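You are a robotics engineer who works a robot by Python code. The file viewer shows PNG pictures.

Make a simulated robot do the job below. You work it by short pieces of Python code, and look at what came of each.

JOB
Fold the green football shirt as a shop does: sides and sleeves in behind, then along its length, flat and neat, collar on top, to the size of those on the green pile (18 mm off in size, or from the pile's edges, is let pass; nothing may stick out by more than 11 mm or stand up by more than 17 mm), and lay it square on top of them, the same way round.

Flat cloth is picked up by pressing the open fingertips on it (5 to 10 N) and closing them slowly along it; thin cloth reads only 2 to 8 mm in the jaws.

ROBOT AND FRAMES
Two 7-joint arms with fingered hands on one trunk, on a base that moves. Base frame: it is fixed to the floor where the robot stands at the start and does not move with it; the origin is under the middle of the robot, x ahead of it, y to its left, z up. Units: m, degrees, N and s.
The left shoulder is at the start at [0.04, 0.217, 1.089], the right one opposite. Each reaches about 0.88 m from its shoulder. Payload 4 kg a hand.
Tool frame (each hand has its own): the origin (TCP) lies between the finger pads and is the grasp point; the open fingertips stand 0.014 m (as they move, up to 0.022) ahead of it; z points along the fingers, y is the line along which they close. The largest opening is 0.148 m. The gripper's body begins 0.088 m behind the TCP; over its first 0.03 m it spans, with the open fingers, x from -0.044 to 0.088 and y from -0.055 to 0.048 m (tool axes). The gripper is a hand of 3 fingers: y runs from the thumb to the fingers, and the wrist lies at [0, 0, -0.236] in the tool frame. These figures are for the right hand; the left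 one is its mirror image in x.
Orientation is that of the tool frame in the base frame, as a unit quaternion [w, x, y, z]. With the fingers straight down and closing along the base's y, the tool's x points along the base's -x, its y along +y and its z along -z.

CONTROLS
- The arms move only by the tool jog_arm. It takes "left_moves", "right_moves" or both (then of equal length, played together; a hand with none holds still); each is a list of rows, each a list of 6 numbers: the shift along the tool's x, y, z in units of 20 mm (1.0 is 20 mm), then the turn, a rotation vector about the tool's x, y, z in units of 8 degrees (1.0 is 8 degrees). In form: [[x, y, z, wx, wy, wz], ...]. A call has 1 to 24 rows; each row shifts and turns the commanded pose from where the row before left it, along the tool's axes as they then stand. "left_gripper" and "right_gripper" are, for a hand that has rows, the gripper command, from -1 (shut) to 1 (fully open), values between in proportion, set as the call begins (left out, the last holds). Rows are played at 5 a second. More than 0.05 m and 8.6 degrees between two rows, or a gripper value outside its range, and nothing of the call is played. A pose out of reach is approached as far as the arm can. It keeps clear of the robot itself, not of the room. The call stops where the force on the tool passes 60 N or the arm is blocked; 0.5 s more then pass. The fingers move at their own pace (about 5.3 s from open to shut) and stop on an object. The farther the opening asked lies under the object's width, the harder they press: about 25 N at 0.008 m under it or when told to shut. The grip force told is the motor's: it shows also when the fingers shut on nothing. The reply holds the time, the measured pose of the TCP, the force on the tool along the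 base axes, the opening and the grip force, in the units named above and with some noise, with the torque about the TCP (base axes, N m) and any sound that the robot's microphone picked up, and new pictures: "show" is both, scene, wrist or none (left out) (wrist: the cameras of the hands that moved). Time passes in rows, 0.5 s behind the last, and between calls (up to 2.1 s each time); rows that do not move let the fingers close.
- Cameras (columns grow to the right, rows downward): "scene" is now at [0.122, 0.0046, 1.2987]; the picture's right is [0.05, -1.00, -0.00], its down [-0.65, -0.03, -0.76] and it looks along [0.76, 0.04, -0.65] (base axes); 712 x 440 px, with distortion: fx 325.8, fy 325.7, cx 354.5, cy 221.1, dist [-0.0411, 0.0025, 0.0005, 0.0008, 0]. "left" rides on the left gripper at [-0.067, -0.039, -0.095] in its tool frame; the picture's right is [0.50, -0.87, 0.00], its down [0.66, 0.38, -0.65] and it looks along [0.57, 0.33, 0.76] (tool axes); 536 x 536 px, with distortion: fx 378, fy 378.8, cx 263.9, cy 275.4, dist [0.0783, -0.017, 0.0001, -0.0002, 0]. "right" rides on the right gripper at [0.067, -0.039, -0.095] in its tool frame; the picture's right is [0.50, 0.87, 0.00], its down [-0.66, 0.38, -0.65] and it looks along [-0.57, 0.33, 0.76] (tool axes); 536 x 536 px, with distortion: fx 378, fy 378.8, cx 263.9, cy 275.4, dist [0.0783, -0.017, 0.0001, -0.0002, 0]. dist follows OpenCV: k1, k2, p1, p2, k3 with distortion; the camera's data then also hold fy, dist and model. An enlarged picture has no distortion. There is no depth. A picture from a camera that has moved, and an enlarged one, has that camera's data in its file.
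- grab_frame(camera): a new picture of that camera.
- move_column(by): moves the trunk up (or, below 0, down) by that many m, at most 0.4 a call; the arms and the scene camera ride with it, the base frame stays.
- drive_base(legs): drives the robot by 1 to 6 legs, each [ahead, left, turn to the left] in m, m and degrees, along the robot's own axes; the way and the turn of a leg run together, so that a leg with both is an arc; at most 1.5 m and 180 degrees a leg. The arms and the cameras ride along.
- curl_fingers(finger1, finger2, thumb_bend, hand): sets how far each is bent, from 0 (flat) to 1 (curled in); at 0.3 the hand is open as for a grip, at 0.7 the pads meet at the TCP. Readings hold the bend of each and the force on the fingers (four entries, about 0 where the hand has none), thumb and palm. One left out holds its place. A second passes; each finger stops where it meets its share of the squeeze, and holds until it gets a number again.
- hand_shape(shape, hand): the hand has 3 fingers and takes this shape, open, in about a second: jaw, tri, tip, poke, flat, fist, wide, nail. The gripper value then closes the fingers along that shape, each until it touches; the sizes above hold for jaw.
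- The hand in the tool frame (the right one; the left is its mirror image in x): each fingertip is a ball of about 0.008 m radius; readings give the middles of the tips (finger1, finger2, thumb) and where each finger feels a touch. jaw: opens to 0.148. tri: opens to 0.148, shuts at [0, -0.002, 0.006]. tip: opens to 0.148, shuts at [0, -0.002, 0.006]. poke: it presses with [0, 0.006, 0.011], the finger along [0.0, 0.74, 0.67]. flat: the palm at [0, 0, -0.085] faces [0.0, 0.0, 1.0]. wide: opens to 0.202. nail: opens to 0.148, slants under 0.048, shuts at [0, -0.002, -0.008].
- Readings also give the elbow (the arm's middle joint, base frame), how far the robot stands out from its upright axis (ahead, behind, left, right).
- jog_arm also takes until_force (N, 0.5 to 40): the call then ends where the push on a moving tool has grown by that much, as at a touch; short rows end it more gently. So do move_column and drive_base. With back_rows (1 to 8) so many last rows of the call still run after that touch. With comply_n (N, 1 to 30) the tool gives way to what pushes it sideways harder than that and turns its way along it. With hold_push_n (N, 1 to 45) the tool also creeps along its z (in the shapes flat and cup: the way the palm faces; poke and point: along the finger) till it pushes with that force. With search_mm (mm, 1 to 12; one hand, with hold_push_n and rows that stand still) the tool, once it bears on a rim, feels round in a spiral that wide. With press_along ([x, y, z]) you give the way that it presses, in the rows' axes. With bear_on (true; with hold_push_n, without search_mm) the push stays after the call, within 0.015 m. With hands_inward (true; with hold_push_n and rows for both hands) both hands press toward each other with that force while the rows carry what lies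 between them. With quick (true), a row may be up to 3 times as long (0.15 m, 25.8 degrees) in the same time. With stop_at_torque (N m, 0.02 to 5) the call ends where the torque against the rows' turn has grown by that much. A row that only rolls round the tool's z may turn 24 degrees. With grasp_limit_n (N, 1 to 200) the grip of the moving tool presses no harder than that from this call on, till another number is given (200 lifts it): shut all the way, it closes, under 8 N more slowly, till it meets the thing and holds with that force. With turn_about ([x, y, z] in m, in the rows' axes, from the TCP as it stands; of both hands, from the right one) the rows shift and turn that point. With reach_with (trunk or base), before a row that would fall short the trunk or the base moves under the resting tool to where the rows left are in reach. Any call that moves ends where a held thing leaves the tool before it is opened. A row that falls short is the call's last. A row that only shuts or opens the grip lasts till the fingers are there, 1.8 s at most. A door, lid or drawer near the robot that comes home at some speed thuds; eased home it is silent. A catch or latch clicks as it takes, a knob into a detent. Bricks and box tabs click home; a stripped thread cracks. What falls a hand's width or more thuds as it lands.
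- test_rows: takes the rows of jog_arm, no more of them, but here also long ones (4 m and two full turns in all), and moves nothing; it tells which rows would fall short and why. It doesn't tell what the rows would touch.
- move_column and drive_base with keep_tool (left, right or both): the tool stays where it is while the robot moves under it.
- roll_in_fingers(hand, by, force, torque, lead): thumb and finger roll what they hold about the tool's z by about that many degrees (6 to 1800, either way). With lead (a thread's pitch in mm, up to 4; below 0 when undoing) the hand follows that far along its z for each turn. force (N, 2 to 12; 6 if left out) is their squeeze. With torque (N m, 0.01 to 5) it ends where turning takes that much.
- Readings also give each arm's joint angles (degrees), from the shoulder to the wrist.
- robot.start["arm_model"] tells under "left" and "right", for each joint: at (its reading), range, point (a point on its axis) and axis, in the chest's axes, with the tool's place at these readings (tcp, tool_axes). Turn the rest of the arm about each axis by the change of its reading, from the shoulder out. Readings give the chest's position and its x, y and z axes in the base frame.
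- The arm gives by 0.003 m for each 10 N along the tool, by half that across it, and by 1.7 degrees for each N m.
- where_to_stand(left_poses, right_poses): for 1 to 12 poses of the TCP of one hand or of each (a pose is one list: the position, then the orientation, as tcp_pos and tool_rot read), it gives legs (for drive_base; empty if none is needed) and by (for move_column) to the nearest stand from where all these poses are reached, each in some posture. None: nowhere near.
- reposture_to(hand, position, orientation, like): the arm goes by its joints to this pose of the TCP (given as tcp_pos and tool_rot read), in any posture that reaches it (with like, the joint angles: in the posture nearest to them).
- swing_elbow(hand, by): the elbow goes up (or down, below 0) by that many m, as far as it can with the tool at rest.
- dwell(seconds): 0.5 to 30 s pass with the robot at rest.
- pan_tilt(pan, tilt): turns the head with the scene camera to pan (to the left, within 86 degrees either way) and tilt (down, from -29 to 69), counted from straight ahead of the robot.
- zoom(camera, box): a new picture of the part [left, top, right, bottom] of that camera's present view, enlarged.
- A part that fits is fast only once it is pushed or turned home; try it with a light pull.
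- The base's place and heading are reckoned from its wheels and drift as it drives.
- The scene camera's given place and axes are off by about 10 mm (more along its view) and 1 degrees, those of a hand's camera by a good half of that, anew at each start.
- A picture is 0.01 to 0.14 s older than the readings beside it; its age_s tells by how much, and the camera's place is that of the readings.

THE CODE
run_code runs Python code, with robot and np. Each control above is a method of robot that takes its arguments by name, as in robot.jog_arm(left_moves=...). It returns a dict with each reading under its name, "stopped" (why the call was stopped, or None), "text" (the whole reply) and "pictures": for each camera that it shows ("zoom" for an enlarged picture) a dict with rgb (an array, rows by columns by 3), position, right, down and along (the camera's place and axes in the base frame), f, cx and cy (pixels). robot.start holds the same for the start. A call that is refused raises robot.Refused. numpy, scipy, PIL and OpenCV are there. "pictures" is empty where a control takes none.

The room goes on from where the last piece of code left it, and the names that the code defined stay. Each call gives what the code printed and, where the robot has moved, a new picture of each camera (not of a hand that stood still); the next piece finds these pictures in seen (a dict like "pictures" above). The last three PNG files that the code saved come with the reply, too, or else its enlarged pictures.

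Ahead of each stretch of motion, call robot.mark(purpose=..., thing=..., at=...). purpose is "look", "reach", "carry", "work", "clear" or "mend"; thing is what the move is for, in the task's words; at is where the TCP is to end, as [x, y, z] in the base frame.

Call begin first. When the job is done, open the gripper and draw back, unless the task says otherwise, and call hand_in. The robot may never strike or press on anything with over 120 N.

Request:
begin()

```text
The code runs in /workdir/runs/start0.
t: 0.0
left_tcp_pos: [0.4257, 0.1542, 1.0704]
left_tool_rot: [-0.001, -0.001, 1.0, 0.0]
left_wrist_force: [0.0, 0.0, 0.0]
left_torque: [0.0, 0.0, 0.0]
left_finger_gap: 0.148
left_gripper_force: 0.0
left_shape: jaw
left_bend: [0.3, 0.3, 0.3]
left_finger forces: [0.0, 0.0, 0.0, 0.1, 0.0, 0.0]
left_fingertips: [[-0.0708, 0.0416, 0.0054], [0.0708, 0.0394, 0.0056], [0.0007, -0.0828, 0.0056]]
left_joint angles: [118.5, 35.5, -87.8, 105.2, -107.3, 126.7, -61.8]
left_elbow: [0.316, 0.404, 1.24]
right_tcp_pos: [0.4218, -0.1618, 1.0579]
right_tool_rot: [0.001, -0.002, 1.0, -0.002]
right_wrist_force: [0.0, 0.0, 0.0]
right_torque: [0.0, 0.0, 0.0]
right_finger_gap: 0.148
right_gripper_force: 0.0
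right_shape: jaw
right_bend: [0.3, 0.3, 0.3]
right_finger forces: [0.0, 0.1, 0.0, 0.0, 0.1, 0.1]
right_fingertips: [[0.0716, 0.0409, 0.0054], [-0.0713, 0.041, 0.0057], [-0.0002, -0.0818, 0.0064]]
right_joint angles: [110.5, 36.5, -78.2, 107.9, -117.6, 136.3, 115.2]
right_elbow: [0.329, -0.41, 1.204]
trunk travel left (down, up): [-0.259, 0.247]
robot x, y, heading: [0.0015, -0.0008, 0.1]
stands out: [0.52, 0.28, 0.47, 0.48]
chest position: [0.0048, -0.0001, 1.0881]
chest axes: [[1.0, 0.0, -0.0044], [0.0, 1.0, 0.0], [0.0044, 0.0, 1.0]]
head pan, tilt: [2.7, 40.1]
at 0 s; pictures: scene, right, left
```

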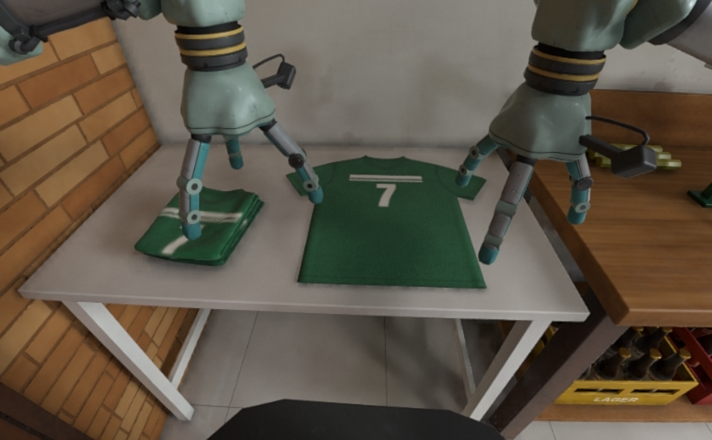

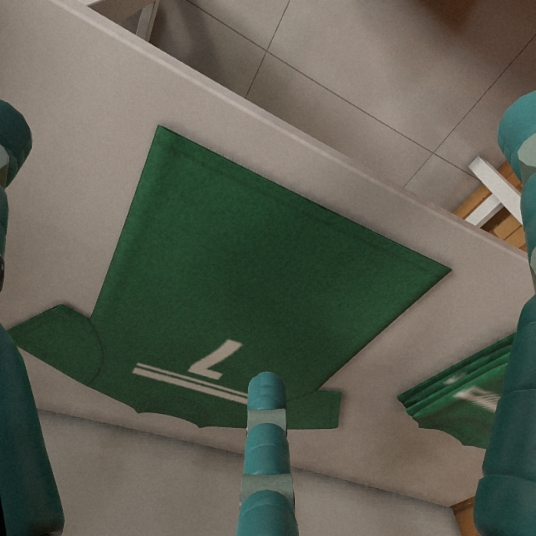

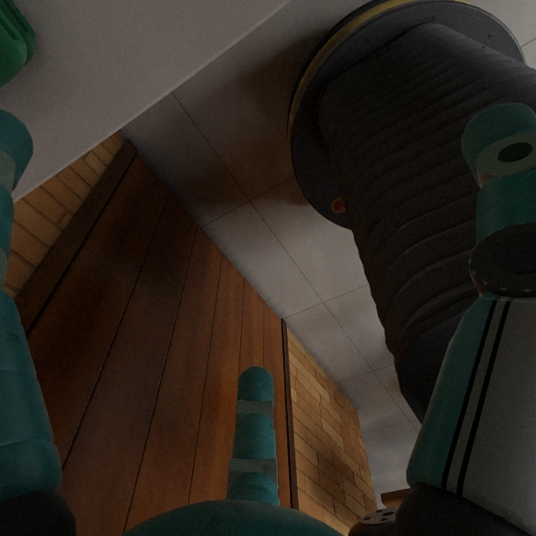

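```python
import numpy as np, cv2, pickle
from PIL import Image
print(robot.start.keys())
for k,v in robot.start['pictures'].items():
    print(k,{a:(b if a!='rgb' else b.shape) for a,b in v.items()})
print(robot.start['arm_model'])
z1=robot.zoom(camera='scene',box=[120,160,300,290])
z2=robot.zoom(camera='scene',box=[270,130,510,310])
for z in (z1,z2): print({a:(b if a!='rgb' else b.shape) for a,b in z['pictures']['zoom'].items()})
```

```text
dict_keys(['stopped', 'text', 't', 'left_tcp_pos', 'left_tool_rot', 'left_wrist_force', 'left_torque', 'left_finger_gap', 'left_gripper_force', 'left_shape', 'left_bend', 'left_finger forces', 'left_fingertips', 'left_joint angles', 'left_elbow', 'right_tcp_pos', 'right_tool_rot', 'right_wrist_force', 'right_torque', 'right_finger_gap', 'right_gripper_force', 'right_shape', 'right_bend', 'right_finger forces', 'right_fingertips', 'right_joint angles', 'right_elbow', 'trunk travel left (down, up)', 'robot x, y, heading', 'stands out', 'chest position', 'chest axes', 'head pan, tilt', 'pictures', 'arm_model'])
scene {'position': array([0.122 , 0.0046, 1.2987]), 'right': array([ 4.780e-02, -9.989e-01, -3.000e-04]), 'down': array([-0.6473, -0.0308, -0.7616]), 'along': array([ 0.7607,  0.0366, -0.648 ]), 'f': 325.8, 'cx': 354.5, 'cy': 221.1, 'fy': 325.7, 'dist': array([-0.0411,  0.0025,  0.0005,  0.0008,  0.    ]), 'model': 'radial', 'age_s': 0.019, 'rgb': (440, 712, 3)}
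right {'position': array([ 0.3556, -0.2014,  1.1528]), 'right': array([-0.5023,  0.8647, -0.0038]), 'down': array([0.6526, 0.3819, 0.6544]), 'along': array([ 0.5673,  0.3262, -0.7561]), 'f': 378.0, 'cx': 263.9, 'cy': 275.4, 'fy': 378.8, 'dist': array([ 0.0783, -0.017 ,  0.0001, -0.0002,  0.    ]), 'model': 'radial', 'age_s': 0.037, 'rgb': (536, 536, 3)}
left {'position': array([0.4937, 0.115 , 1.1654]), 'right': array([-4.994e-01, -8.664e-01, -6.000e-04]), 'down': array([-0.655 ,  0.377 ,  0.6549]), 'along': array([-0.5671,  0.3275, -0.7557]), 'f': 378.0, 'cx': 263.9, 'cy': 275.4, 'fy': 378.8, 'dist': array([ 0.0783, -0.017 ,  0.0001, -0.0002,  0.    ]), 'model': 'radial', 'age_s': 0.03, 'rgb': (536, 536, 3)}
{'left': {'at': [118.47, 35.48, -87.78, 105.22, -107.32, 126.66, -61.78], 'range': [[-66.0, 170.0], [-23.0, 147.0], [-147.0, 147.0], [2.0, 144.0], [-164.0, 164.0], [-164.0, 164.0], [-172.0, 172.0]], 'point': [[0.0352, 0.1465, 0.001], [0.0352, 0.2166, 0.001], [0.1135, 0.2802, 0.0438], [0.3108, 0.4041, 0.1533], [0.3607, 0.3312, 0.1848], [0.4146, 0.1541, 0.2224], [0.415, 0.1542, 0.1674]], 'axis': [[0.0, -1.0, 0.0], [-0.4806, 0.0, 0.877], [-0.7141, -0.5804, -0.3913], [0.4999, -0.0315, -0.8655], [-0.2853, 0.9376, -0.199], [0.4045, 0.7634, 0.5036], [-0.0072, -0.0006, 1.0]], 'slides': [False, False, False, False, False, False, False], 'tcp': [0.4163, 0.1543, -0.0133], 'tool_axes': [[-1.0, -0.0018, -0.0072], [-0.0018, 1.0, 0.0006], [0.0072, 0.0006, -1.0]]}, 'right': {'at': [110.55, 36.49, -78.15, 107.94, -117.62, 136.32, 115.2], 'range': [[-66.0, 170.0], [-23.0, 147.0], [-147.0, 147.0], [2.0, 144.0], [-164.0, 164.0], [-164.0, 164.0], [-172.0, 172.0]], 'point': [[0.0352, -0.1464, 0.001], [0.0352, -0.2165, 0.001], [0.1176, -0.2817, 0.0323], [0.3239, -0.41, 0.1172], [0.369, -0.3369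, 0.155], [0.41, -0.1609, 0.21], [0.4105, -0.1611, 0.155]], 'axis': [[0.0, -1.0, 0.0], [0.355, 0.0, -0.9348], [0.7516, -0.5946, 0.2855], [-0.4616, -0.1651, 0.8716], [0.2167, 0.9318, 0.2912], [-0.3663, 0.7804, -0.5068], [0.0107, -0.0034, -0.9999]], 'slides': [False, False, False, False, False, False, False], 'tcp': [0.4125, -0.1617, -0.0257], 'tool_axes': [[-0.9999, -0.0038, -0.0107], [-0.0038, 1.0, -0.0035], [0.0107, -0.0034, -0.9999]]}}
{'position': array([0.122 , 0.0046, 1.2987]), 'right': array([ 4.780e-02, -9.989e-01, -3.000e-04]), 'down': array([-0.6473, -0.0308, -0.7616]), 'along': array([ 0.7607,  0.0366, -0.648 ]), 'f': 1081.7, 'cx': 845.9, 'cy': 208.4, 'age_s': 0.019, 'rgb': (443, 712, 3)}
{'position': array([0.122 , 0.0046, 1.2987]), 'right': array([ 4.780e-02, -9.989e-01, -3.000e-04]), 'down': array([-0.6473, -0.0308, -0.7616]), 'along': array([ 0.7607,  0.0366, -0.648 ]), 'f': 791.1, 'cx': 268.3, 'cy': 224.2, 'age_s': 0.019, 'rgb': (443, 712, 3)}
at 0 s; pictures: 002_zoom.png, 003_zoom.png
```

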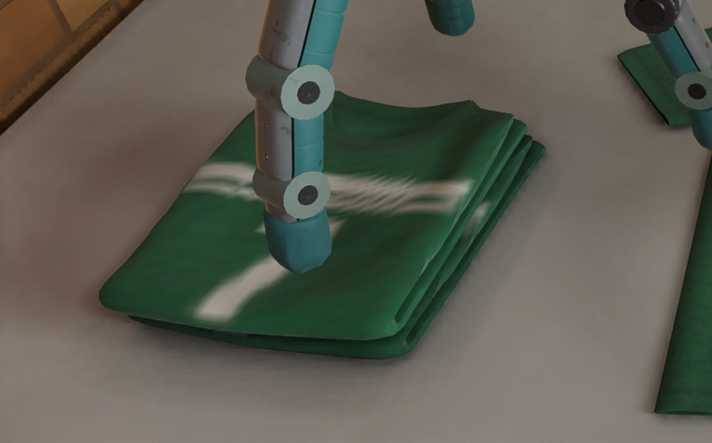

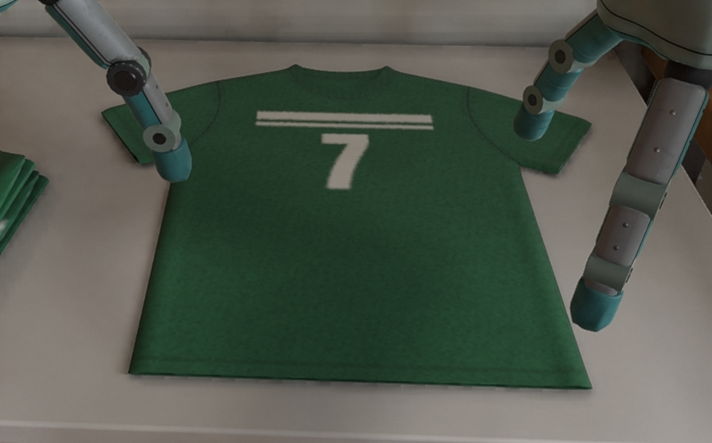

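```python
def ray(cam,uv):
    uv=np.array(uv,float).reshape(-1,1,2)
    K=np.array([[cam['f'],0,cam['cx']],[0,cam.get('fy',cam['f']),cam['cy']],[0,0,1]])
    d=cam.get('dist',np.zeros(5))
    p=cv2.undistortPoints(uv,K,np.array(d,float)).reshape(-1,2)
    r=p[:,:1]*cam['right']+p[:,1:]*cam['down']+cam['along']
    return r/np.linalg.norm(r,axis=1,keepdims=True)
def onz(cam,uv,z):
    r=ray(cam,uv); t=(z-cam['position'][2])/r[:,2]
    return cam['position']+r*t[:,None]
def proj(cam,P):
    P=np.array(P,float).reshape(-1,3)-cam['position']
    R=np.array([cam['right'],cam['down'],cam['along']])
    K=np.array([[cam['f'],0,cam['cx']],[0,cam.get('fy',cam['f']),cam['cy']],[0,0,1]])
    Q=P@R.T
    x=Q[:,0]/Q[:,2]; y=Q[:,1]/Q[:,2]
    k1,k2,p1,p2,k3=cam.get('dist',np.zeros(5))
    r2=x*x+y*y; s=1+k1*r2+k2*r2**2+k3*r2**3
    xd=x*s+2*p1*x*y+p2*(r2+2*x*x); yd=y*s+p1*(r2+2*y*y)+2*p2*x*y
    return np.stack([K[0,0]*xd+K[0,2],K[1,1]*yd+K[1,2]],1)
def tri(obs):
    A=np.zeros((3,3));b=np.zeros(3)
    for cam,uv in obs:
        r=ray(cam,uv)[0];M=np.eye(3)-np.outer(r,r);A+=M;b+=M@cam['position']
    P=np.linalg.solve(A,b)
    return P,[np.round(proj(c,P)[0]-uv,1) for c,uv in obs]
S0=robot.start['pictures']['scene'];R0=robot.start['pictures']['right']
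Z1=z1['pictures']['zoom'];Z2=z2['pictures']['zoom']
np.set_printoptions(precision=4,suppress=True,linewidth=160)
for a,b in [((129,374),(452,269)),((592,388),(159,125)),((296,65),(200,427)),((387,66),(139,413)),((433,129),(134,366)),((559,175),(63,304)),((102,111),(338,428))]:
    print(tri([(Z2,a),(R0,b)]))
z3=robot.zoom(camera='right',box=[380,300,536,470])
z4=robot.zoom(camera='scene',box=[140,180,270,272])
z5=robot.zoom(camera='scene',box=[335,140,435,215])
```

```text
(array([0.4958, 0.1264, 0.8196]), [array([2.5, 7.5]), array([-0.2,  5.2])])
(array([ 0.5039, -0.2201,  0.8214]), [array([1.1, 1.1]), array([0.3, 1.2])])
(array([0.9408, 0.0119, 0.8387]), [array([-0.2,  4.7]), array([-1.1,  3.5])])
(array([ 0.9352, -0.0926,  0.8443]), [array([-0.3,  4. ]), array([-1.3,  3. ])])
(array([ 0.8318, -0.1357,  0.8328]), [array([0. , 0.4]), array([-0.1,  0.3])])
(array([ 0.7384, -0.2431,  0.8456]), [array([0.1, 0.6]), array([-0.2,  0.5])])
(array([0.8312, 0.2164, 0.8371]), [array([0.4, 6.6]), array([-0.6,  4.5])])
at 0 s; pictures: 004_zoom.png, 005_zoom.png, 006_zoom.png
```

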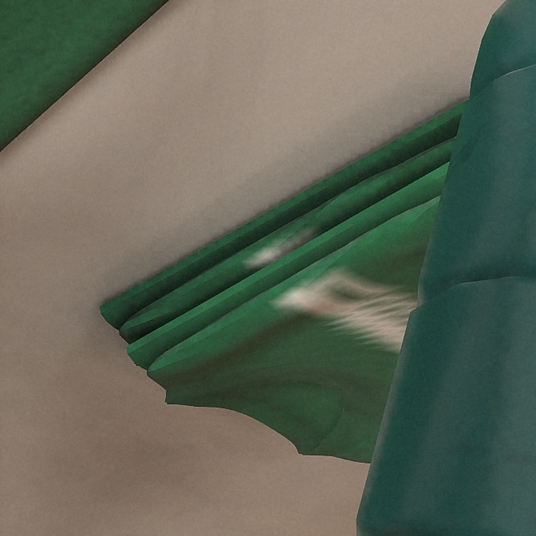

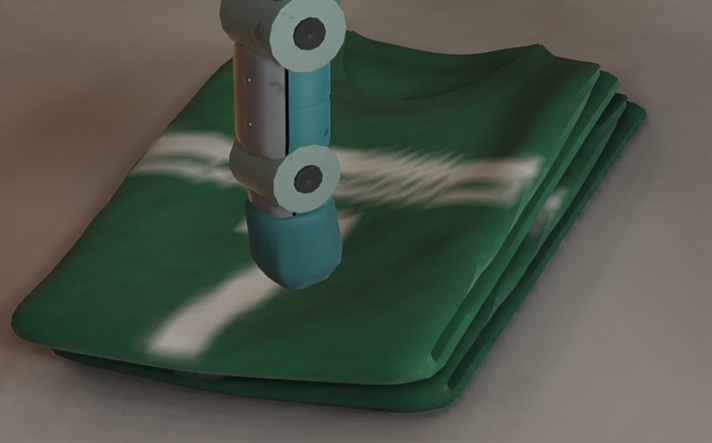

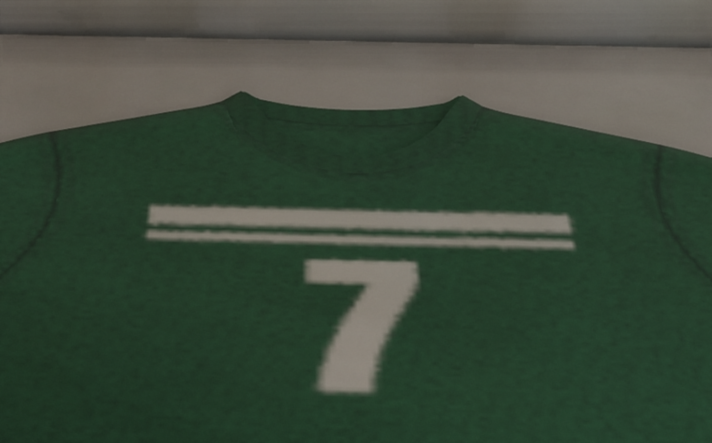

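```python
z6=robot.zoom(camera='right',box=[380,220,470,310])
z7=robot.zoom(camera='right',box=[120,350,230,450])
z8=robot.zoom(camera='right',box=[0,280,120,400])
```

```text
at 0 s; pictures: 007_zoom.png, 008_zoom.png, 009_zoom.png
```

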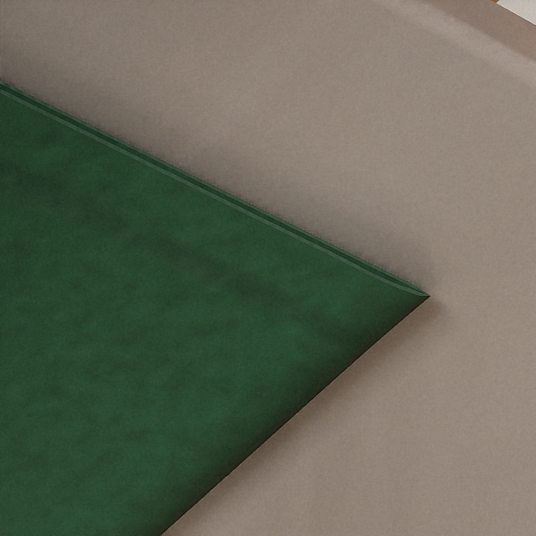

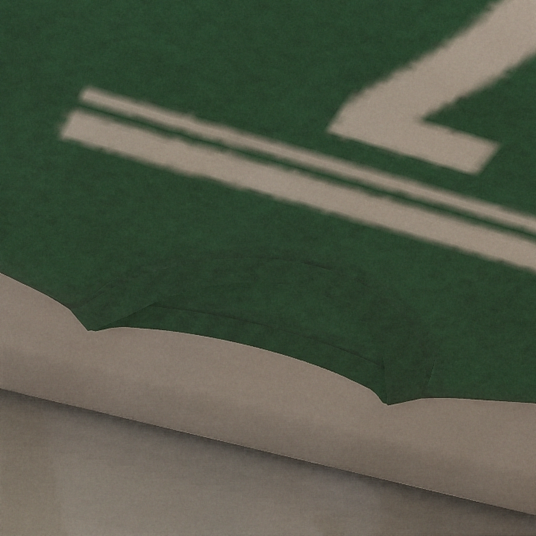

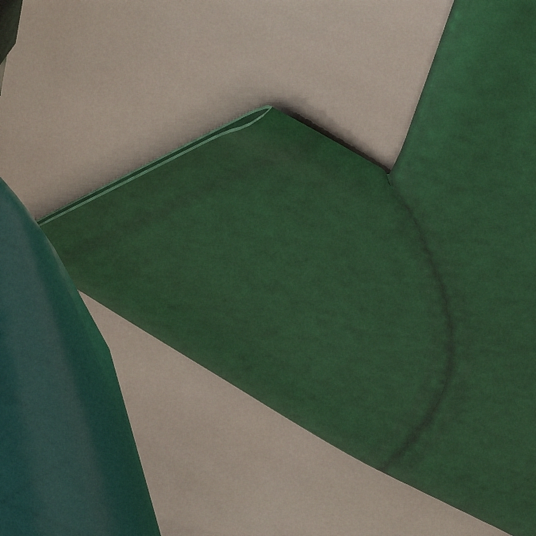

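```python
from scipy.spatial.transform import Rotation as Rot
def R_of(q): return Rot.from_quat([q[1],q[2],q[3],q[0]]).as_matrix()
def q_of(R):
    q=Rot.from_matrix(R).as_quat(); return [q[3],q[0],q[1],q[2]]
def tips(st,h):
    return np.array(st[h+'_tcp_pos'])+np.array(st[h+'_fingertips'])@R_of(st[h+'_tool_rot']).T
def Z(cam,box):
    return robot.zoom(camera=cam,box=box)['pictures']['zoom']
def show(cam,name,pts=None,scale=1,gain=1.0,col=(255,0,0)):
    im=np.clip(cam['rgb'].astype(float)*gain,0,255).astype(np.uint8).copy()
    if scale!=1: im=cv2.resize(im,None,fx=scale,fy=scale,interpolation=cv2.INTER_CUBIC)
    if pts is not None:
        for u,v in proj(cam,pts):
            cv2.drawMarker(im,(int(round((u+.5)*scale-.5)),int(round((v+.5)*scale-.5))),col,cv2.MARKER_CROSS,10,1)
    Image.fromarray(im).save(name)
st0=robot.start
T=np.vstack([tips(st0,'left'),tips(st0,'right')]);print(T)
Za=Z('scene',[170,140,340,250]);Zb=Z('scene',[440,160,610,300]);Zc=Z('scene',[280,230,400,305])
show(Za,'a.png',T,gain=1.4);show(Zb,'b.png',T,gain=1.4);show(R0,'c.png',T,scale=2,gain=1.3)
print(proj(Za,T),proj(Zb,T),proj(R0,T[3:]))
```

```text
[[ 0.4964  0.1959  1.0649]
 [ 0.3548  0.1935  1.0649]
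 [ 0.4252  0.0714  1.0648]
 [ 0.35   -0.1212  1.0522]
 [ 0.4929 -0.1205  1.0522]
 [ 0.4223 -0.2436  1.0518]]
[[ 252.7277  122.7139]
 [  74.461   409.234 ]
 [ 581.2467  259.0899]
 [1291.7979  499.1224]
 [1176.7312  183.6852]
 [1647.1869  330.8562]] [[-571.0033   34.7534]
 [-709.7151  257.6987]
 [-315.378   140.8694]
 [ 237.5119  327.6421]
 [ 147.9768   82.196 ]
 [ 514.0451  196.7118]] [[553.0909 120.19  ]
 [266.6672 391.024 ]
 [ -9.4907 123.4328]]
at 0 s; pictures: a.png, b.png, c.png
```

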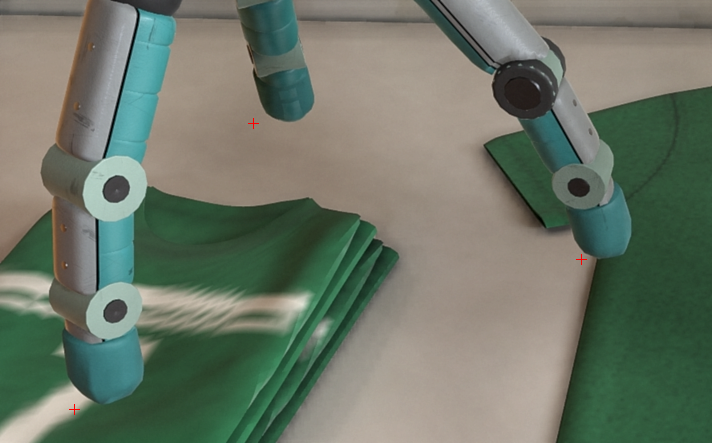

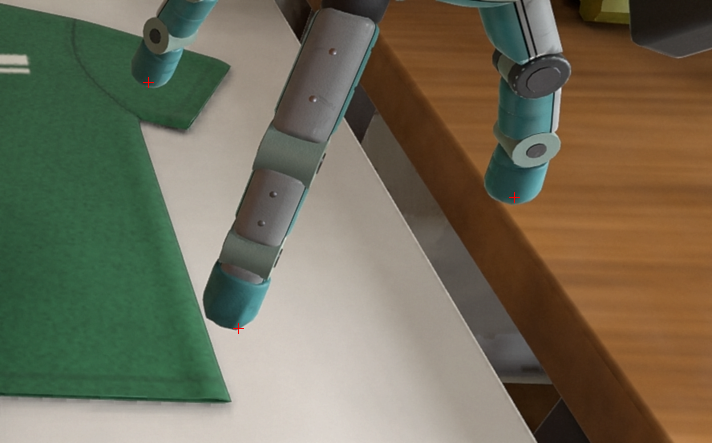

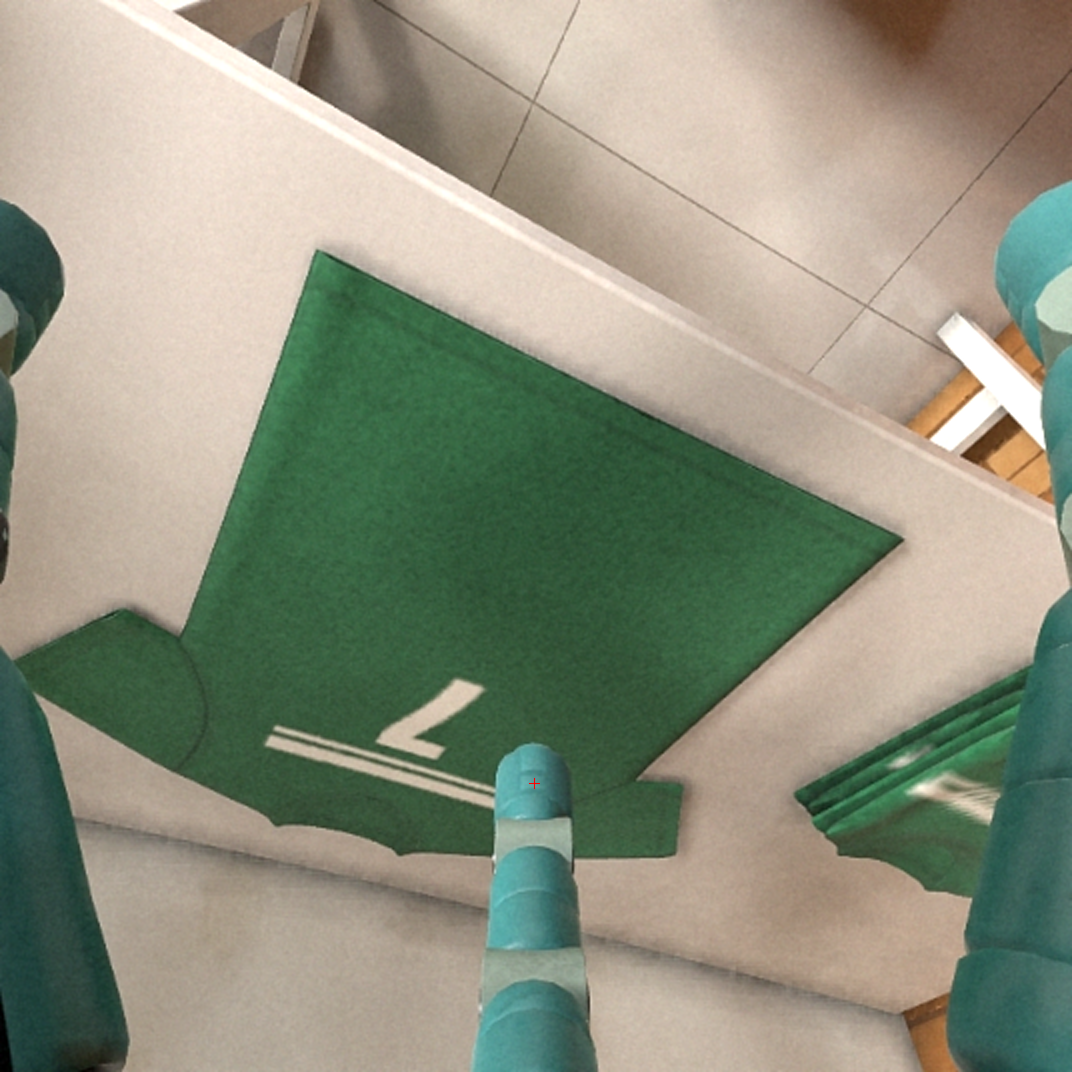

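```python
from scipy.optimize import least_squares
def corr(cam,p):
    # p: shift (camera axes) and rotation (camera axes)
    c=dict(cam);B=np.array([cam['right'],cam['down'],cam['along']]).T
    B2=B@Rot.from_rotvec(p[3:6]).as_matrix()
    c['position']=cam['position']+B@p[:3];c['right'],c['down'],c['along']=B2.T
    return c
Z5=z5['pictures']['zoom'];Z6=z6['pictures']['zoom'];Z7=z7['pictures']['zoom'];Z8=z8['pictures']['zoom'];Z3=z3['pictures']['zoom'];Z4=z4['pictures']['zoom']
feat={'hemL':[(Z2,(129,374)),(Z6,(430,296))],'hemR':[(Z2,(592,388)),(R0,(158.5,124.5))],
'colL':[(Z5,(241,91)),(Z7,(388,405))],'colR':[(Z5,(462,96)),(Z7,(90,331))],
'strRn':[(Z5,(576,250)),(Z7,(85,87))],'strRf':[(Z5,(570,215)),(Z7,(60,137))],
'7L':[(Z5,(306,260)),(Z7,(478,174))],'7R':[(Z5,(418,262)),(Z7,(328,131))],
'slRn':[(Z2,(559,175)),(Z8,(272,106))],'pitR':[(Z2,(521,168)),(Z8,(389,173))],
'slLf':[(Za,(484,145)),(R0,(338,427.5))],'slLn':[(Za,(546,228)),(R0,(341,391.5))],
'7bL':[(Z5,(316,391)),(R0,(242.5,343))],'7bR':[(Z5,(375,392)),(R0,(228,338.5))]}
tipobs=[(Za,0,(286,99)),(Za,1,(104,374)),(Za,2,(601,232)),(Zb,3,(236,303)),(Zb,4,(154,69)),(Zb,5,(514,182))]
def isS(c): return abs(c['position'][2]-1.2987)<1e-3
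names=list(feat)
def res(x,zfix=None):
    ps,pr,z=x[:6],x[6:12],x[12];r=[]
    r+=list(ps[:3]/np.array([.007,.007,.012]))+list(ps[3:]/np.radians(.8))+list(pr[:3]/.004)+list(pr[3:]/np.radians(.45))
    for i,n in enumerate(names):
        P=[x[13+2*i],x[14+2*i],z]
        for c,uv in feat[n]:
            cc=corr(c,ps if isS(c) else pr);r+=list((proj(cc,P)[0]-uv)/(c['f']/350*0.5))
    for c,i,uv in tipobs: r+=list((proj(corr(c,ps),T[i])[0]-uv)/(c['f']/350*1.2))
    r+=list((proj(corr(R0,pr),T[4])[0]-(266.7,388))/np.array([1,3]))
    if zfix is not None: r.append((z-zfix)/0.001)
    return np.array(r)
x0=np.r_[np.zeros(12),.83,np.concatenate([onz(*feat[n][0],.83)[0,:2] for n in names])]
s=least_squares(res,x0);x=s.x
cov=np.linalg.inv(s.jac.T@s.jac)
print(s.cost,x[:3],np.degrees(x[3:6]),x[6:9],np.degrees(x[9:12]),x[12],np.sqrt(cov[12,12]))
for i,n in enumerate(names): print(n,x[13+2*i:15+2*i])
PS,PR,ZT=x[:6].copy(),x[6:12].copy(),x[12]
print('pile'); 
for n,o in {'bot far R':[(Z4,(647,113)),(Z3,(101,307))],'top far R':[(Z4,(599,66)),(Z3,(148,371))],'colR':[(Z4,(542,44)),(Z3,(166,403))],'colL':[(Z4,(352,30)),(Z3,(299,453))],'str':[(Z4,(541,158)),(Z3,(275,303))]}.items():
    print(n,tri([(corr(c,PS if isS(c) else PR),uv) for c,uv in o]))
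print('table',onz(corr(S0,PS),[(18,291),(590,314),(161,145),(495,149)],ZT-.003))
```

```text
10.801007939545098 [ 0.0026  0.0065 -0.0091] [-0.2224 -0.9271 -0.6048] [ 0.0012  0.0002 -0.0016] [-0.0246 -0.1689  0.7883] 0.8058363771845352 0.0028409921822819054
hemL [0.4989 0.1388]
hemR [ 0.5075 -0.2212]
colL [0.9959 0.0278]
colR [ 0.9981 -0.0864]
strRn [ 0.8586 -0.1318]
strRf [ 0.8878 -0.131 ]
7L [ 0.842  -0.0072]
7R [ 0.8437 -0.0583]
slRn [ 0.7831 -0.2521]
pitR [ 0.7948 -0.2163]
slLf [0.8697 0.2467]
slLn [0.7739 0.1828]
7bL [ 0.744  -0.0145]
7bR [ 0.7448 -0.0378]
pile
bot far R (array([0.7377, 0.2692, 0.807 ]), [array([0. , 0.9]), array([-0.1,  1. ])])
top far R (array([0.7361, 0.2882, 0.838 ]), [array([-0.1,  0.5]), array([-0. ,  0.6])])
colR (array([0.7623, 0.3282, 0.8322]), [array([-0.1, -0.3]), array([ 0. , -0.3])])
colL (array([0.7681, 0.4343, 0.8323]), [array([-0.1,  0.2]), array([-0. ,  0.3])])
str (array([0.6577, 0.2916, 0.8407]), [array([-0.1,  0.1]), array([0. , 0.2])])
table [[ 0.4378  0.6855  0.8028]
 [ 0.4617 -0.3949  0.8028]
 [ 1.0353  0.7082  0.8028]
 [ 1.0704 -0.3819  0.8028]]
at 0 s; pictures: none, as the robot has not moved
```

```python
def topview(cam,z,xr,yr,ppm=1500,grid=0.05,gain=1.3,name=None,marks=None):
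    H=int((xr[1]-xr[0])*ppm);W=int((yr[1]-yr[0])*ppm)
    X=xr[1]-(np.arange(H)+.5)/ppm;Y=yr[1]-(np.arange(W)+.5)/ppm
    XX,YY=np.meshgrid(X,Y,indexing='ij');P=np.stack([XX,YY,np.full_like(XX,z)],-1).reshape(-1,3)
    uv=proj(cam,P);bad=((P-cam['position'])@cam['along'])<0.02;uv[bad]=-1
    uv=uv.reshape(H,W,2).astype(np.float32)
    im=cv2.remap(cam['rgb'],uv[...,0],uv[...,1],cv2.INTER_CUBIC)
    im=np.clip(im.astype(float)*gain,0,255).astype(np.uint8)
    if grid:
        ov=im.copy()
        for gx in np.arange(np.ceil(xr[0]/grid),np.floor(xr[1]/grid)+1)*grid:
            r=int((xr[1]-gx)*ppm);cv2.line(ov,(0,r),(W,r),(255,255,0),1);cv2.putText(im,'%.2f'%gx,(2,r-2),0,.4,(255,0,0),1);cv2.putText(ov,'%.2f'%gx,(2,r-2),0,.4,(255,0,0),1)
        for gy in np.arange(np.ceil(yr[0]/grid),np.floor(yr[1]/grid)+1)*grid:
            c=int((yr[1]-gy)*ppm);cv2.line(ov,(c,0),(c,H),(255,255,0),1);cv2.putText(im,'%.2f'%gy,(c+2,12),0,.4,(255,0,0),1);cv2.putText(ov,'%.2f'%gy,(c+2,12),0,.4,(255,0,0),1)
        im=cv2.addWeighted(im,.75,ov,.25,0)
    if marks is not None:
        for m in marks: cv2.drawMarker(im,(int((yr[1]-m[1])*ppm),int((xr[1]-m[0])*ppm)),(255,0,255),cv2.MARKER_CROSS,12,1)
    if name: Image.fromarray(im).save(name)
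    return im
topview(corr(S0,PS),ZT,(.4,1.1),(-.45,.7),ppm=1000,name='a.png')
topview(corr(Z1,PS),.838,(.48,.82),(.22,.55),ppm=2500,name='b.png',grid=.02)
topview(corr(R0,PR),ZT,(.4,1.1),(-.45,.5),ppm=1000,name='c.png');
```

```text
at 0 s; pictures: a.png, b.png, c.png
```

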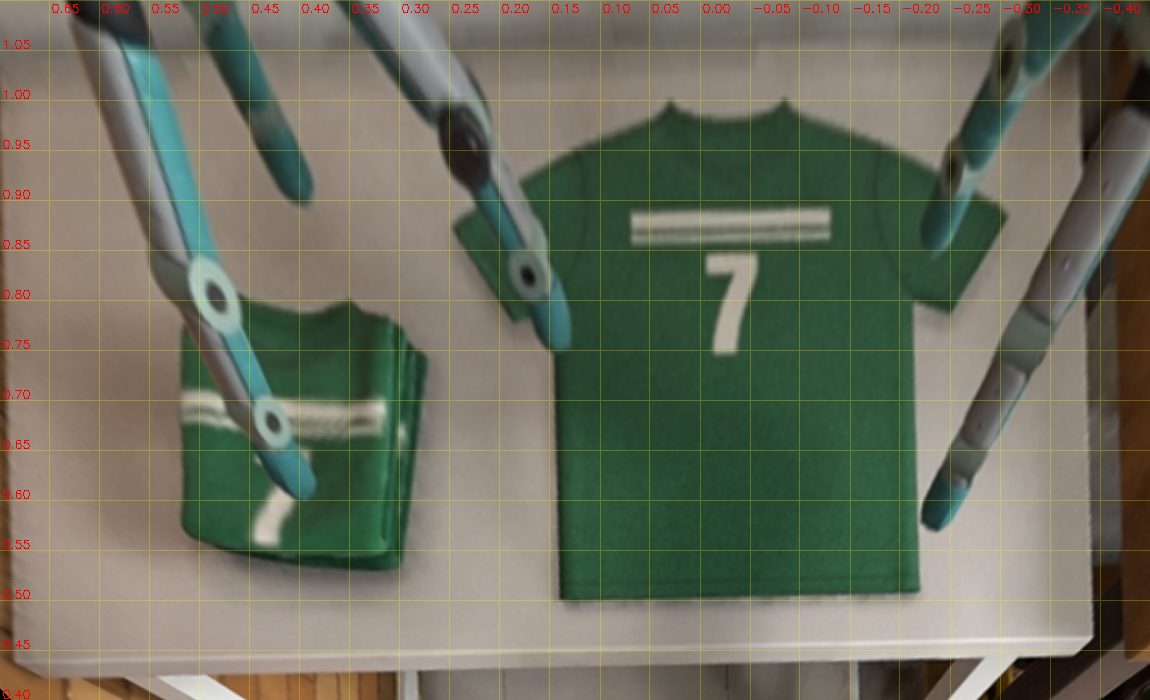

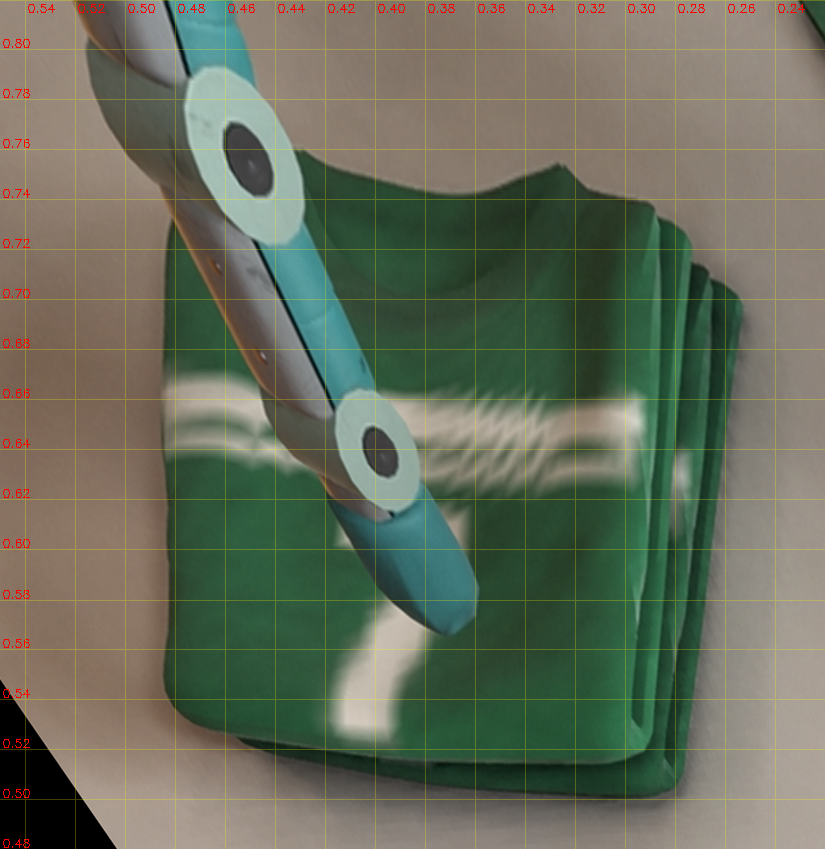

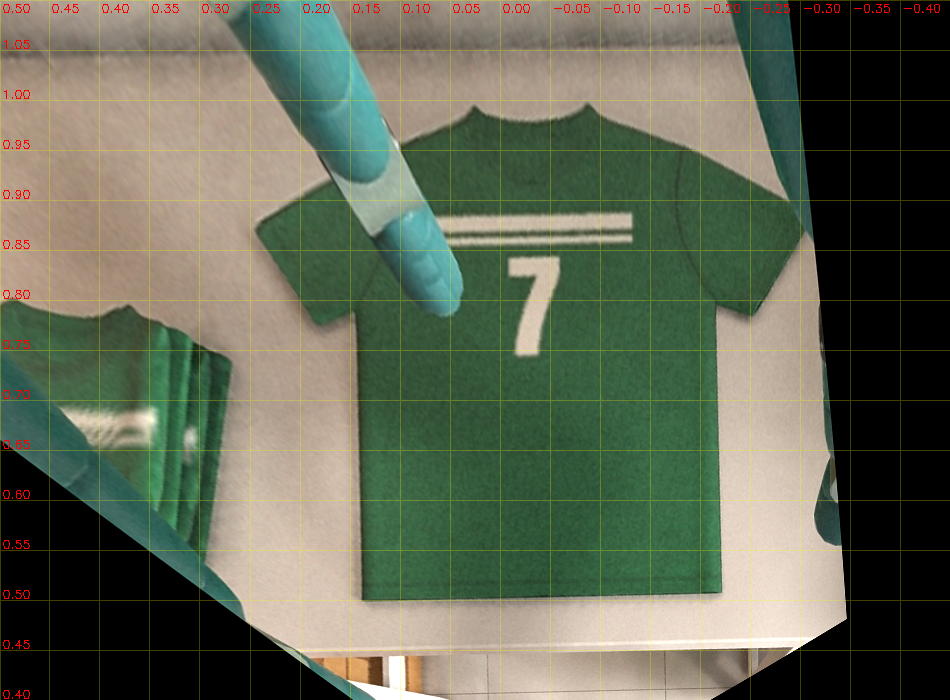

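```python
L0=robot.start['pictures']['left']
Zl=Z('left',[260,0,536,300]);show(Zl,'a.png',gain=3.0)
show(L0,'b.png',scale=2,gain=3)
for uv in [(320,140),(355,235),(385,345),(400,400),(420,25),(470,50),(530,70)]:
    r=ray(L0,uv)[0];n=np.array([-r[1],r[0]])/np.hypot(r[0],r[1]);print(uv,r,'dist of tangent from axis',n@L0['position'][:2])
for z in (0.1,0.2,0.3,0.4):
    print(z,np.hypot(*onz(L0,[(289,135),(300,80),(330,35),(380,2),(310,205),(340,228),(490,15),(520,45)],z)[:,:2].T))
qd=[0,0,1,0]
for X in (.85,.9,.95,.98):
    print(X,robot.where_to_stand(left_poses=[[X,.07,.81]+qd],right_poses=[[X,-.13,.81]+qd])['text'])
```

```text
(320, 140) [-0.3818  0.0626 -0.9221] dist of tangent from axis -0.19331631915427536
(355, 235) [-0.5972  0.0772 -0.7984] dist of tangent from axis -0.17730816597961724
(385, 345) [-0.7933  0.1139 -0.5981] dist of tangent from axis -0.18398494685260536
(400, 400) [-0.8618  0.1286 -0.4906] dist of tangent from axis -0.18662320578810074
(420, 25) [-0.2789 -0.2057 -0.938 ] dist of tangent from axis 0.20041967503709057
(470, 50) [-0.3589 -0.2704 -0.8933] dist of tangent from axis 0.20516875443280091
(530, 70) [-0.4298 -0.3433 -0.8351] dist of tangent from axis 0.21828205412545362
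0.1 [0.2787 0.2752 0.2742 0.2704 0.3238 0.3551 0.2809 0.3083]
0.2 [0.2832 0.2932 0.296  0.289  0.2899 0.2994 0.2676 0.2749]
0.3 [0.2927 0.3125 0.3178 0.3088 0.2655 0.2514 0.2632 0.2516]
0.4 [0.3068 0.3327 0.3397 0.3296 0.2533 0.2166 0.2681 0.2412]
0.85 legs: [[0.3, 0.0, 0.0]]
by: -0.2
0.9 legs: [[0.3, 0.0, 0.0]]
by: -0.2
0.95 legs: None
by: None
0.98 legs: None
by: None
at 0 s; pictures: scene, a.png, b.png
```

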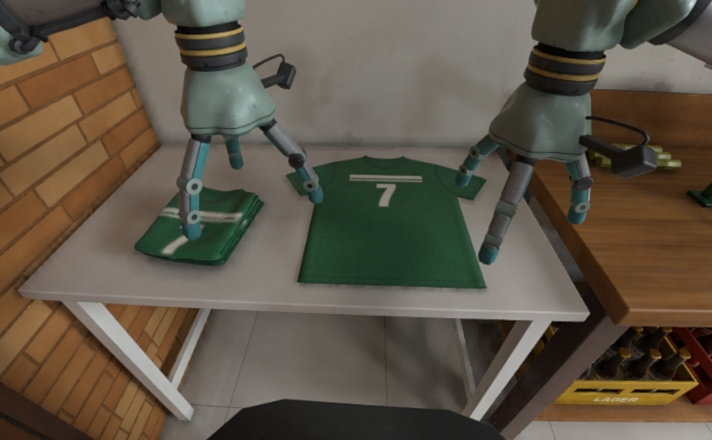

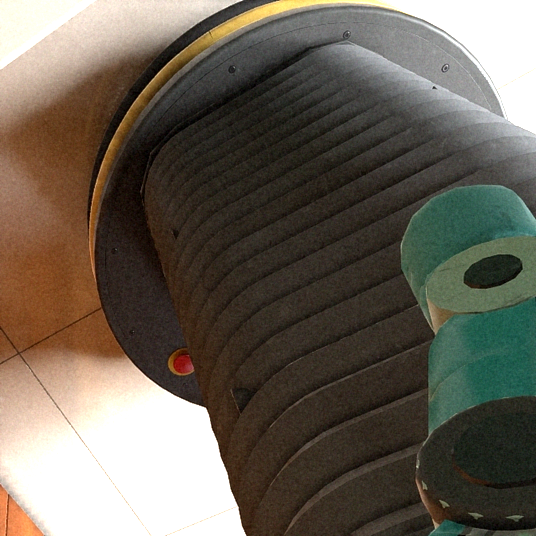

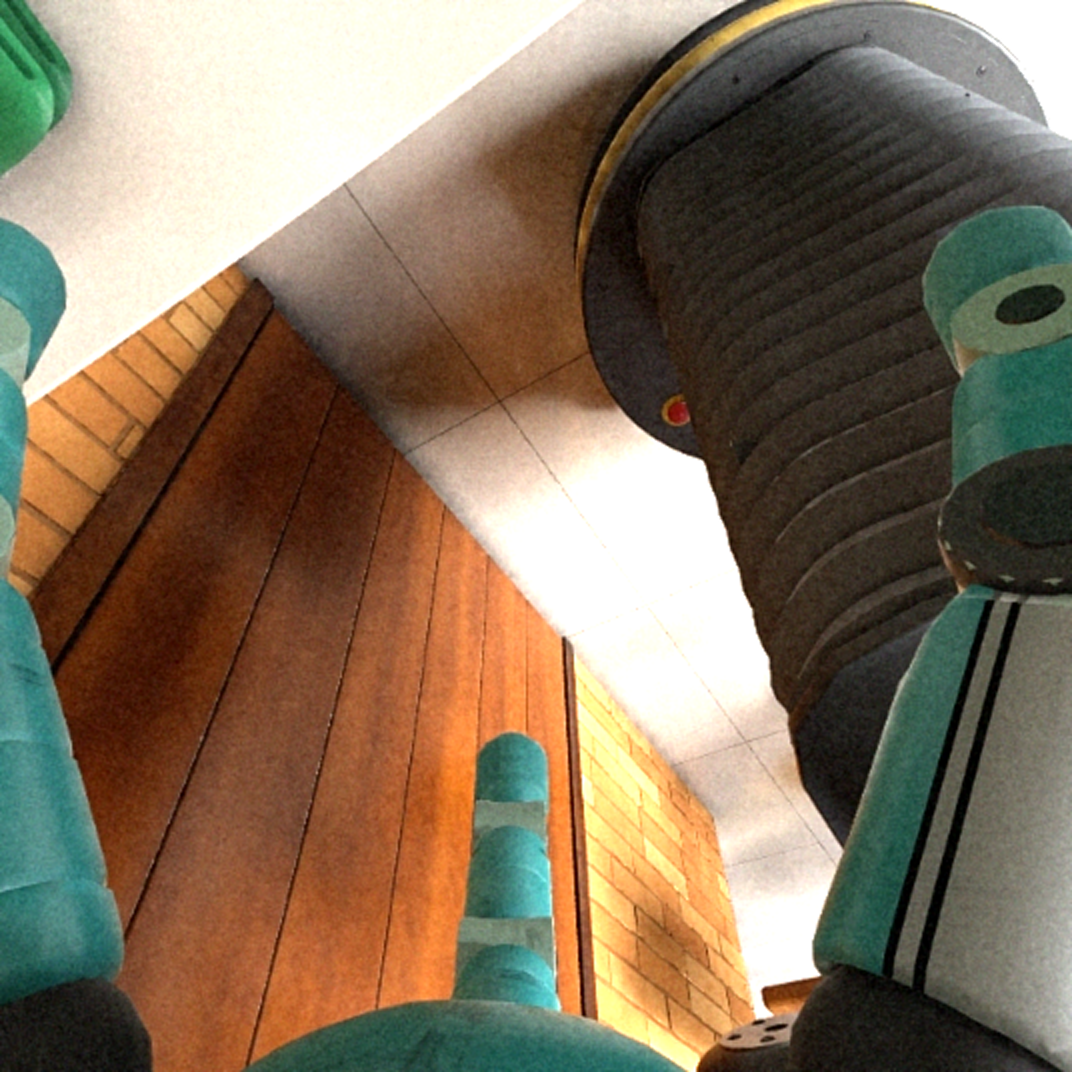

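```python
for z in (0.18,0.22,0.26,0.3): print(z,onz(Zl,[(185,135),(240,95),(305,50)],z)[:,:2].ravel(), np.hypot(*onz(Zl,[(232,70),(347,35),(445,68),(115,250),(133,332)],z)[:,:2].T))
AM=robot.start['arm_model']
def fk(h,q,full=False):
    m=AM[h];R=np.eye(3);t=np.zeros(3);pts=[];axs=[]
    for i in range(7):
        a=np.array(m['axis'][i]);p=np.array(m['point'][i]);pts.append(R@p+t);axs.append(R@a)
        Ri=Rot.from_rotvec(a/np.linalg.norm(a)*np.radians(q[i]-m['at'][i])).as_matrix()
        t=t+R@(p-Ri@p);R=R@Ri
    P=R@np.array(m['tcp'])+t;Rt=R@np.array(m['tool_axes']).T
    return (P,Rt,np.array(pts),np.array(axs)) if full else (P,Rt)
def rows_between(p0,R0_,p1,R1,n):
    out=[];Rp=R0_;pp=np.array(p0,float);rv=Rot.from_matrix(R0_.T@R1).as_rotvec()
    for i in range(1,n+1):
        p=np.array(p0)+(np.array(p1)-p0)*i/n;R=R0_@Rot.from_rotvec(rv*i/n).as_matrix()
        out.append(list(Rp.T@(p-pp)/.02)+list(np.degrees(Rot.from_matrix(Rp.T@R).as_rotvec())/8));Rp=R;pp=p
    return out
def Rdown(yaw=0,pitch=0,roll=0):
    # yaw about base z; pitch>0: fingers lean forward; roll>0: fingers lean to +y
    return Rot.from_euler('x',roll,degrees=True).as_matrix()@Rot.from_euler('y',-pitch,degrees=True).as_matrix()@Rot.from_euler('z',yaw,degrees=True).as_matrix()@np.diag([-1.,1,-1])
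for h,y in (('left',.15),('right',-.2)):
    p=np.array(st0[h+'_tcp_pos']);R=R_of(st0[h+'_tool_rot'])
    rows=rows_between(p,R,[.55,y,.82],Rdown(),4)+rows_between([.55,y,.82],Rdown(),[.75,y,.82],Rdown(),20)
    print(robot.test_rows(**{h+'_moves':rows})['text'])
```

```text
0.18 [ 0.1919  0.0804  0.2004  0.003   0.2074 -0.0814] [0.2314 0.236  0.2471 0.2476 0.2613]
0.22 [ 0.2042  0.0818  0.2123  0.0075  0.219  -0.0734] [0.2421 0.2411 0.242  0.2505 0.2538]
0.26 [ 0.2164  0.0832  0.2242  0.0121  0.2306 -0.0655] [0.2529 0.2471 0.2387 0.2544 0.2481]
0.3 [ 0.2287  0.0846  0.2361  0.0166  0.2422 -0.0575] [0.2638 0.2539 0.2372 0.2594 0.2442]
left hand would fall short: row 18, 19, 20, 21, 22, 23, 24 (row 18: the arm is stretched; short by 0.007 m and 0.0 degrees; no clear posture reaches the last pose from here; it does with the base 0.2 m ahead and 0.0 to the left; it does with the tool turned by [0.0, -30.0, 0.0] degrees about the base axes; with reach_with the robot looks for a place from which the rows are in reach)
left fingertips at the last pose, as now bent (base frame): [[0.82, 0.191, 0.816], [0.678, 0.191, 0.815], [0.749, 0.068, 0.815]]
right hand would fall short: row 18, 19, 20, 21, 22, 23, 24 (row 18: the arm is stretched; short by 0.004 m and 0.0 degrees; no clear posture reaches the last pose from here; it does with the base 0.2 m ahead and 0.0 to the left; it does with the tool turned by [0.0, -30.0, 0.0] degrees about the base axes; with reach_with the robot looks for a place from which the rows are in reach)
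right fingertips at the last pose, as now bent (base frame): [[0.678, -0.159, 0.815], [0.82, -0.159, 0.816], [0.749, -0.282, 0.815]]
at 0 s; pictures: scene
```

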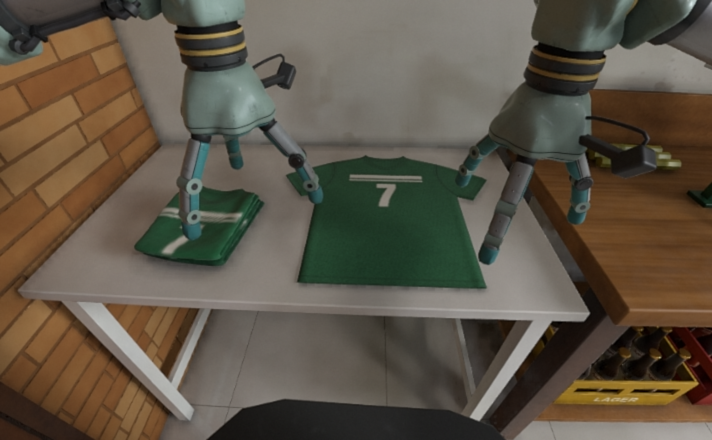

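```python
from scipy.spatial.transform import Slerp
from scipy.interpolate import PchipInterpolator, CubicSpline
ST={'s':st0}
def pose(h,s=None):
    s=s or ST['s'];return np.array(s[h+'_tcp_pos']),R_of(s[h+'_tool_rot'])
def gv(gap): return float(np.clip(2*gap/0.148-1,-1,1))
def to_rows(p0,Rp,poses):
    out=[];pp=np.array(p0,float)
    for p,R in poses:
        out.append([float(v) for v in list(Rp.T@(np.array(p)-pp)/.02)+list(np.degrees(Rot.from_matrix(Rp.T@R).as_rotvec())/8)]);Rp=R;pp=np.array(p,float)
    return out
def ease(n,a=0.25):
    # trapezoid speed profile, fractions 0..1 at n rows
    t=(np.arange(n)+.5)/n;v=np.minimum(1,np.minimum(t,1-t)/a+0.15) if a>0 else np.ones(n)
    return np.cumsum(v)/v.sum()
def spline(h,wps,n,a=0.25,knots=None,start=None):
    p0,R0_=start or pose(h);P=np.array([p0]+[w[0] for w in wps],float);Rs=[R0_]+[w[1] for w in wps]
    if knots is None:
        d=np.linalg.norm(np.diff(P,axis=0),axis=1)+1e-4+np.array([Rot.from_matrix(Rs[i].T@Rs[i+1]).magnitude() for i in range(len(wps))])*0.1
        knots=np.r_[0,np.cumsum(d)]/d.sum()
    f=PchipInterpolator(knots,P);sl=Slerp(knots,Rot.from_matrix(np.array(Rs)));u=np.clip(ease(n,a),0,knots[-1])
    return [(f(t),sl(t).as_matrix()) for t in u]
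def rep(s):
    ST['s']=s;print('t',s['t'],'stopped',s['stopped'],'base',s['robot x, y, heading'],'chest z',s['chest position'][2])
    for h in ('left','right'):
        R=R_of(s[h+'_tool_rot'])
        print(h,s[h+'_tcp_pos'],'z',R[:,2].round(2),'y',R[:,1].round(2),'F',s[h+'_wrist_force'],'gap',s[h+'_finger_gap'],'gf',s[h+'_gripper_force'],'ff',s[h+'_finger forces'],'q',s[h+'_joint angles'],'elb',s[h+'_elbow'])
    return s
def mk(L=None,Rr=None,startL=None,startR=None):
    kw={}
    if L is not None: kw['left_moves']=to_rows(*(startL or pose('left')),L)
    if Rr is not None: kw['right_moves']=to_rows(*(startR or pose('right')),Rr)
    for k,v in kw.items():
        v=np.array(v);a=np.linalg.norm(v[:,:3],axis=1).max()*.02;b=np.linalg.norm(v[:,3:],axis=1).max()*8
        if a>.05 or b>8.6: print('!! big step',k,a,b)
    return kw
def test(L=None,Rr=None): print(robot.test_rows(**mk(L,Rr))['text'])
def go(L=None,Rr=None,**kw): return rep(robot.jog_arm(**mk(L,Rr),**kw))
ZTAB=0.803
ev=np.array([.9997,.0236,0]);eu=np.array([-.0236,.9997,0])
cR=np.array([.5075,-.2212,0])+.021*ev+.030*eu;cL=np.array([.4989,.1388,0])+.021*ev-.030*eu
Rg=Rdown(91.3)
up=lambda p,z:np.array([p[0],p[1],z])
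L=spline('left',[(up(cL,.86),Rg)],20);Rr=spline('right',[(up(cR,.86),Rg)],20)
test(L,Rr)
# the whole turning-over path, tested beforehand
def flip(c): return [(up(c,.82),Rg),(np.array([.47,c[1],1.1]),Rdown(90,25)),(np.array([.44,c[1],1.29]),Rdown(90,45)),(np.array([.70,c[1],1.02]),Rdown(90,35))]
test(L[3::4]+spline('left',flip(cL),19,start=L[-1]),Rr[3::4]+spline('right',flip(cR),19,start=Rr[-1]))
```

```text
every row is in reach
left fingertips at the last pose, as now bent (base frame): [[0.477, 0.18, 0.855], [0.48, 0.038, 0.855], [0.602, 0.111, 0.856]]
right fingertips at the last pose, as now bent (base frame): [[0.487, -0.262, 0.855], [0.484, -0.12, 0.855], [0.609, -0.189, 0.855]]
!! big step left_moves 0.0759333165125459 22.240357219884405
!! big step right_moves 0.07598916344138709 22.212463014447394
every row is in reach
left fingertips at the last pose, as now bent (base frame): [[0.669, 0.18, 0.993], [0.669, 0.038, 0.993], [0.769, 0.109, 1.064]]
right fingertips at the last pose, as now bent (base frame): [[0.669, -0.262, 0.993], [0.669, -0.12, 0.993], [0.769, -0.191, 1.064]]
at 0 s; pictures: scene
```

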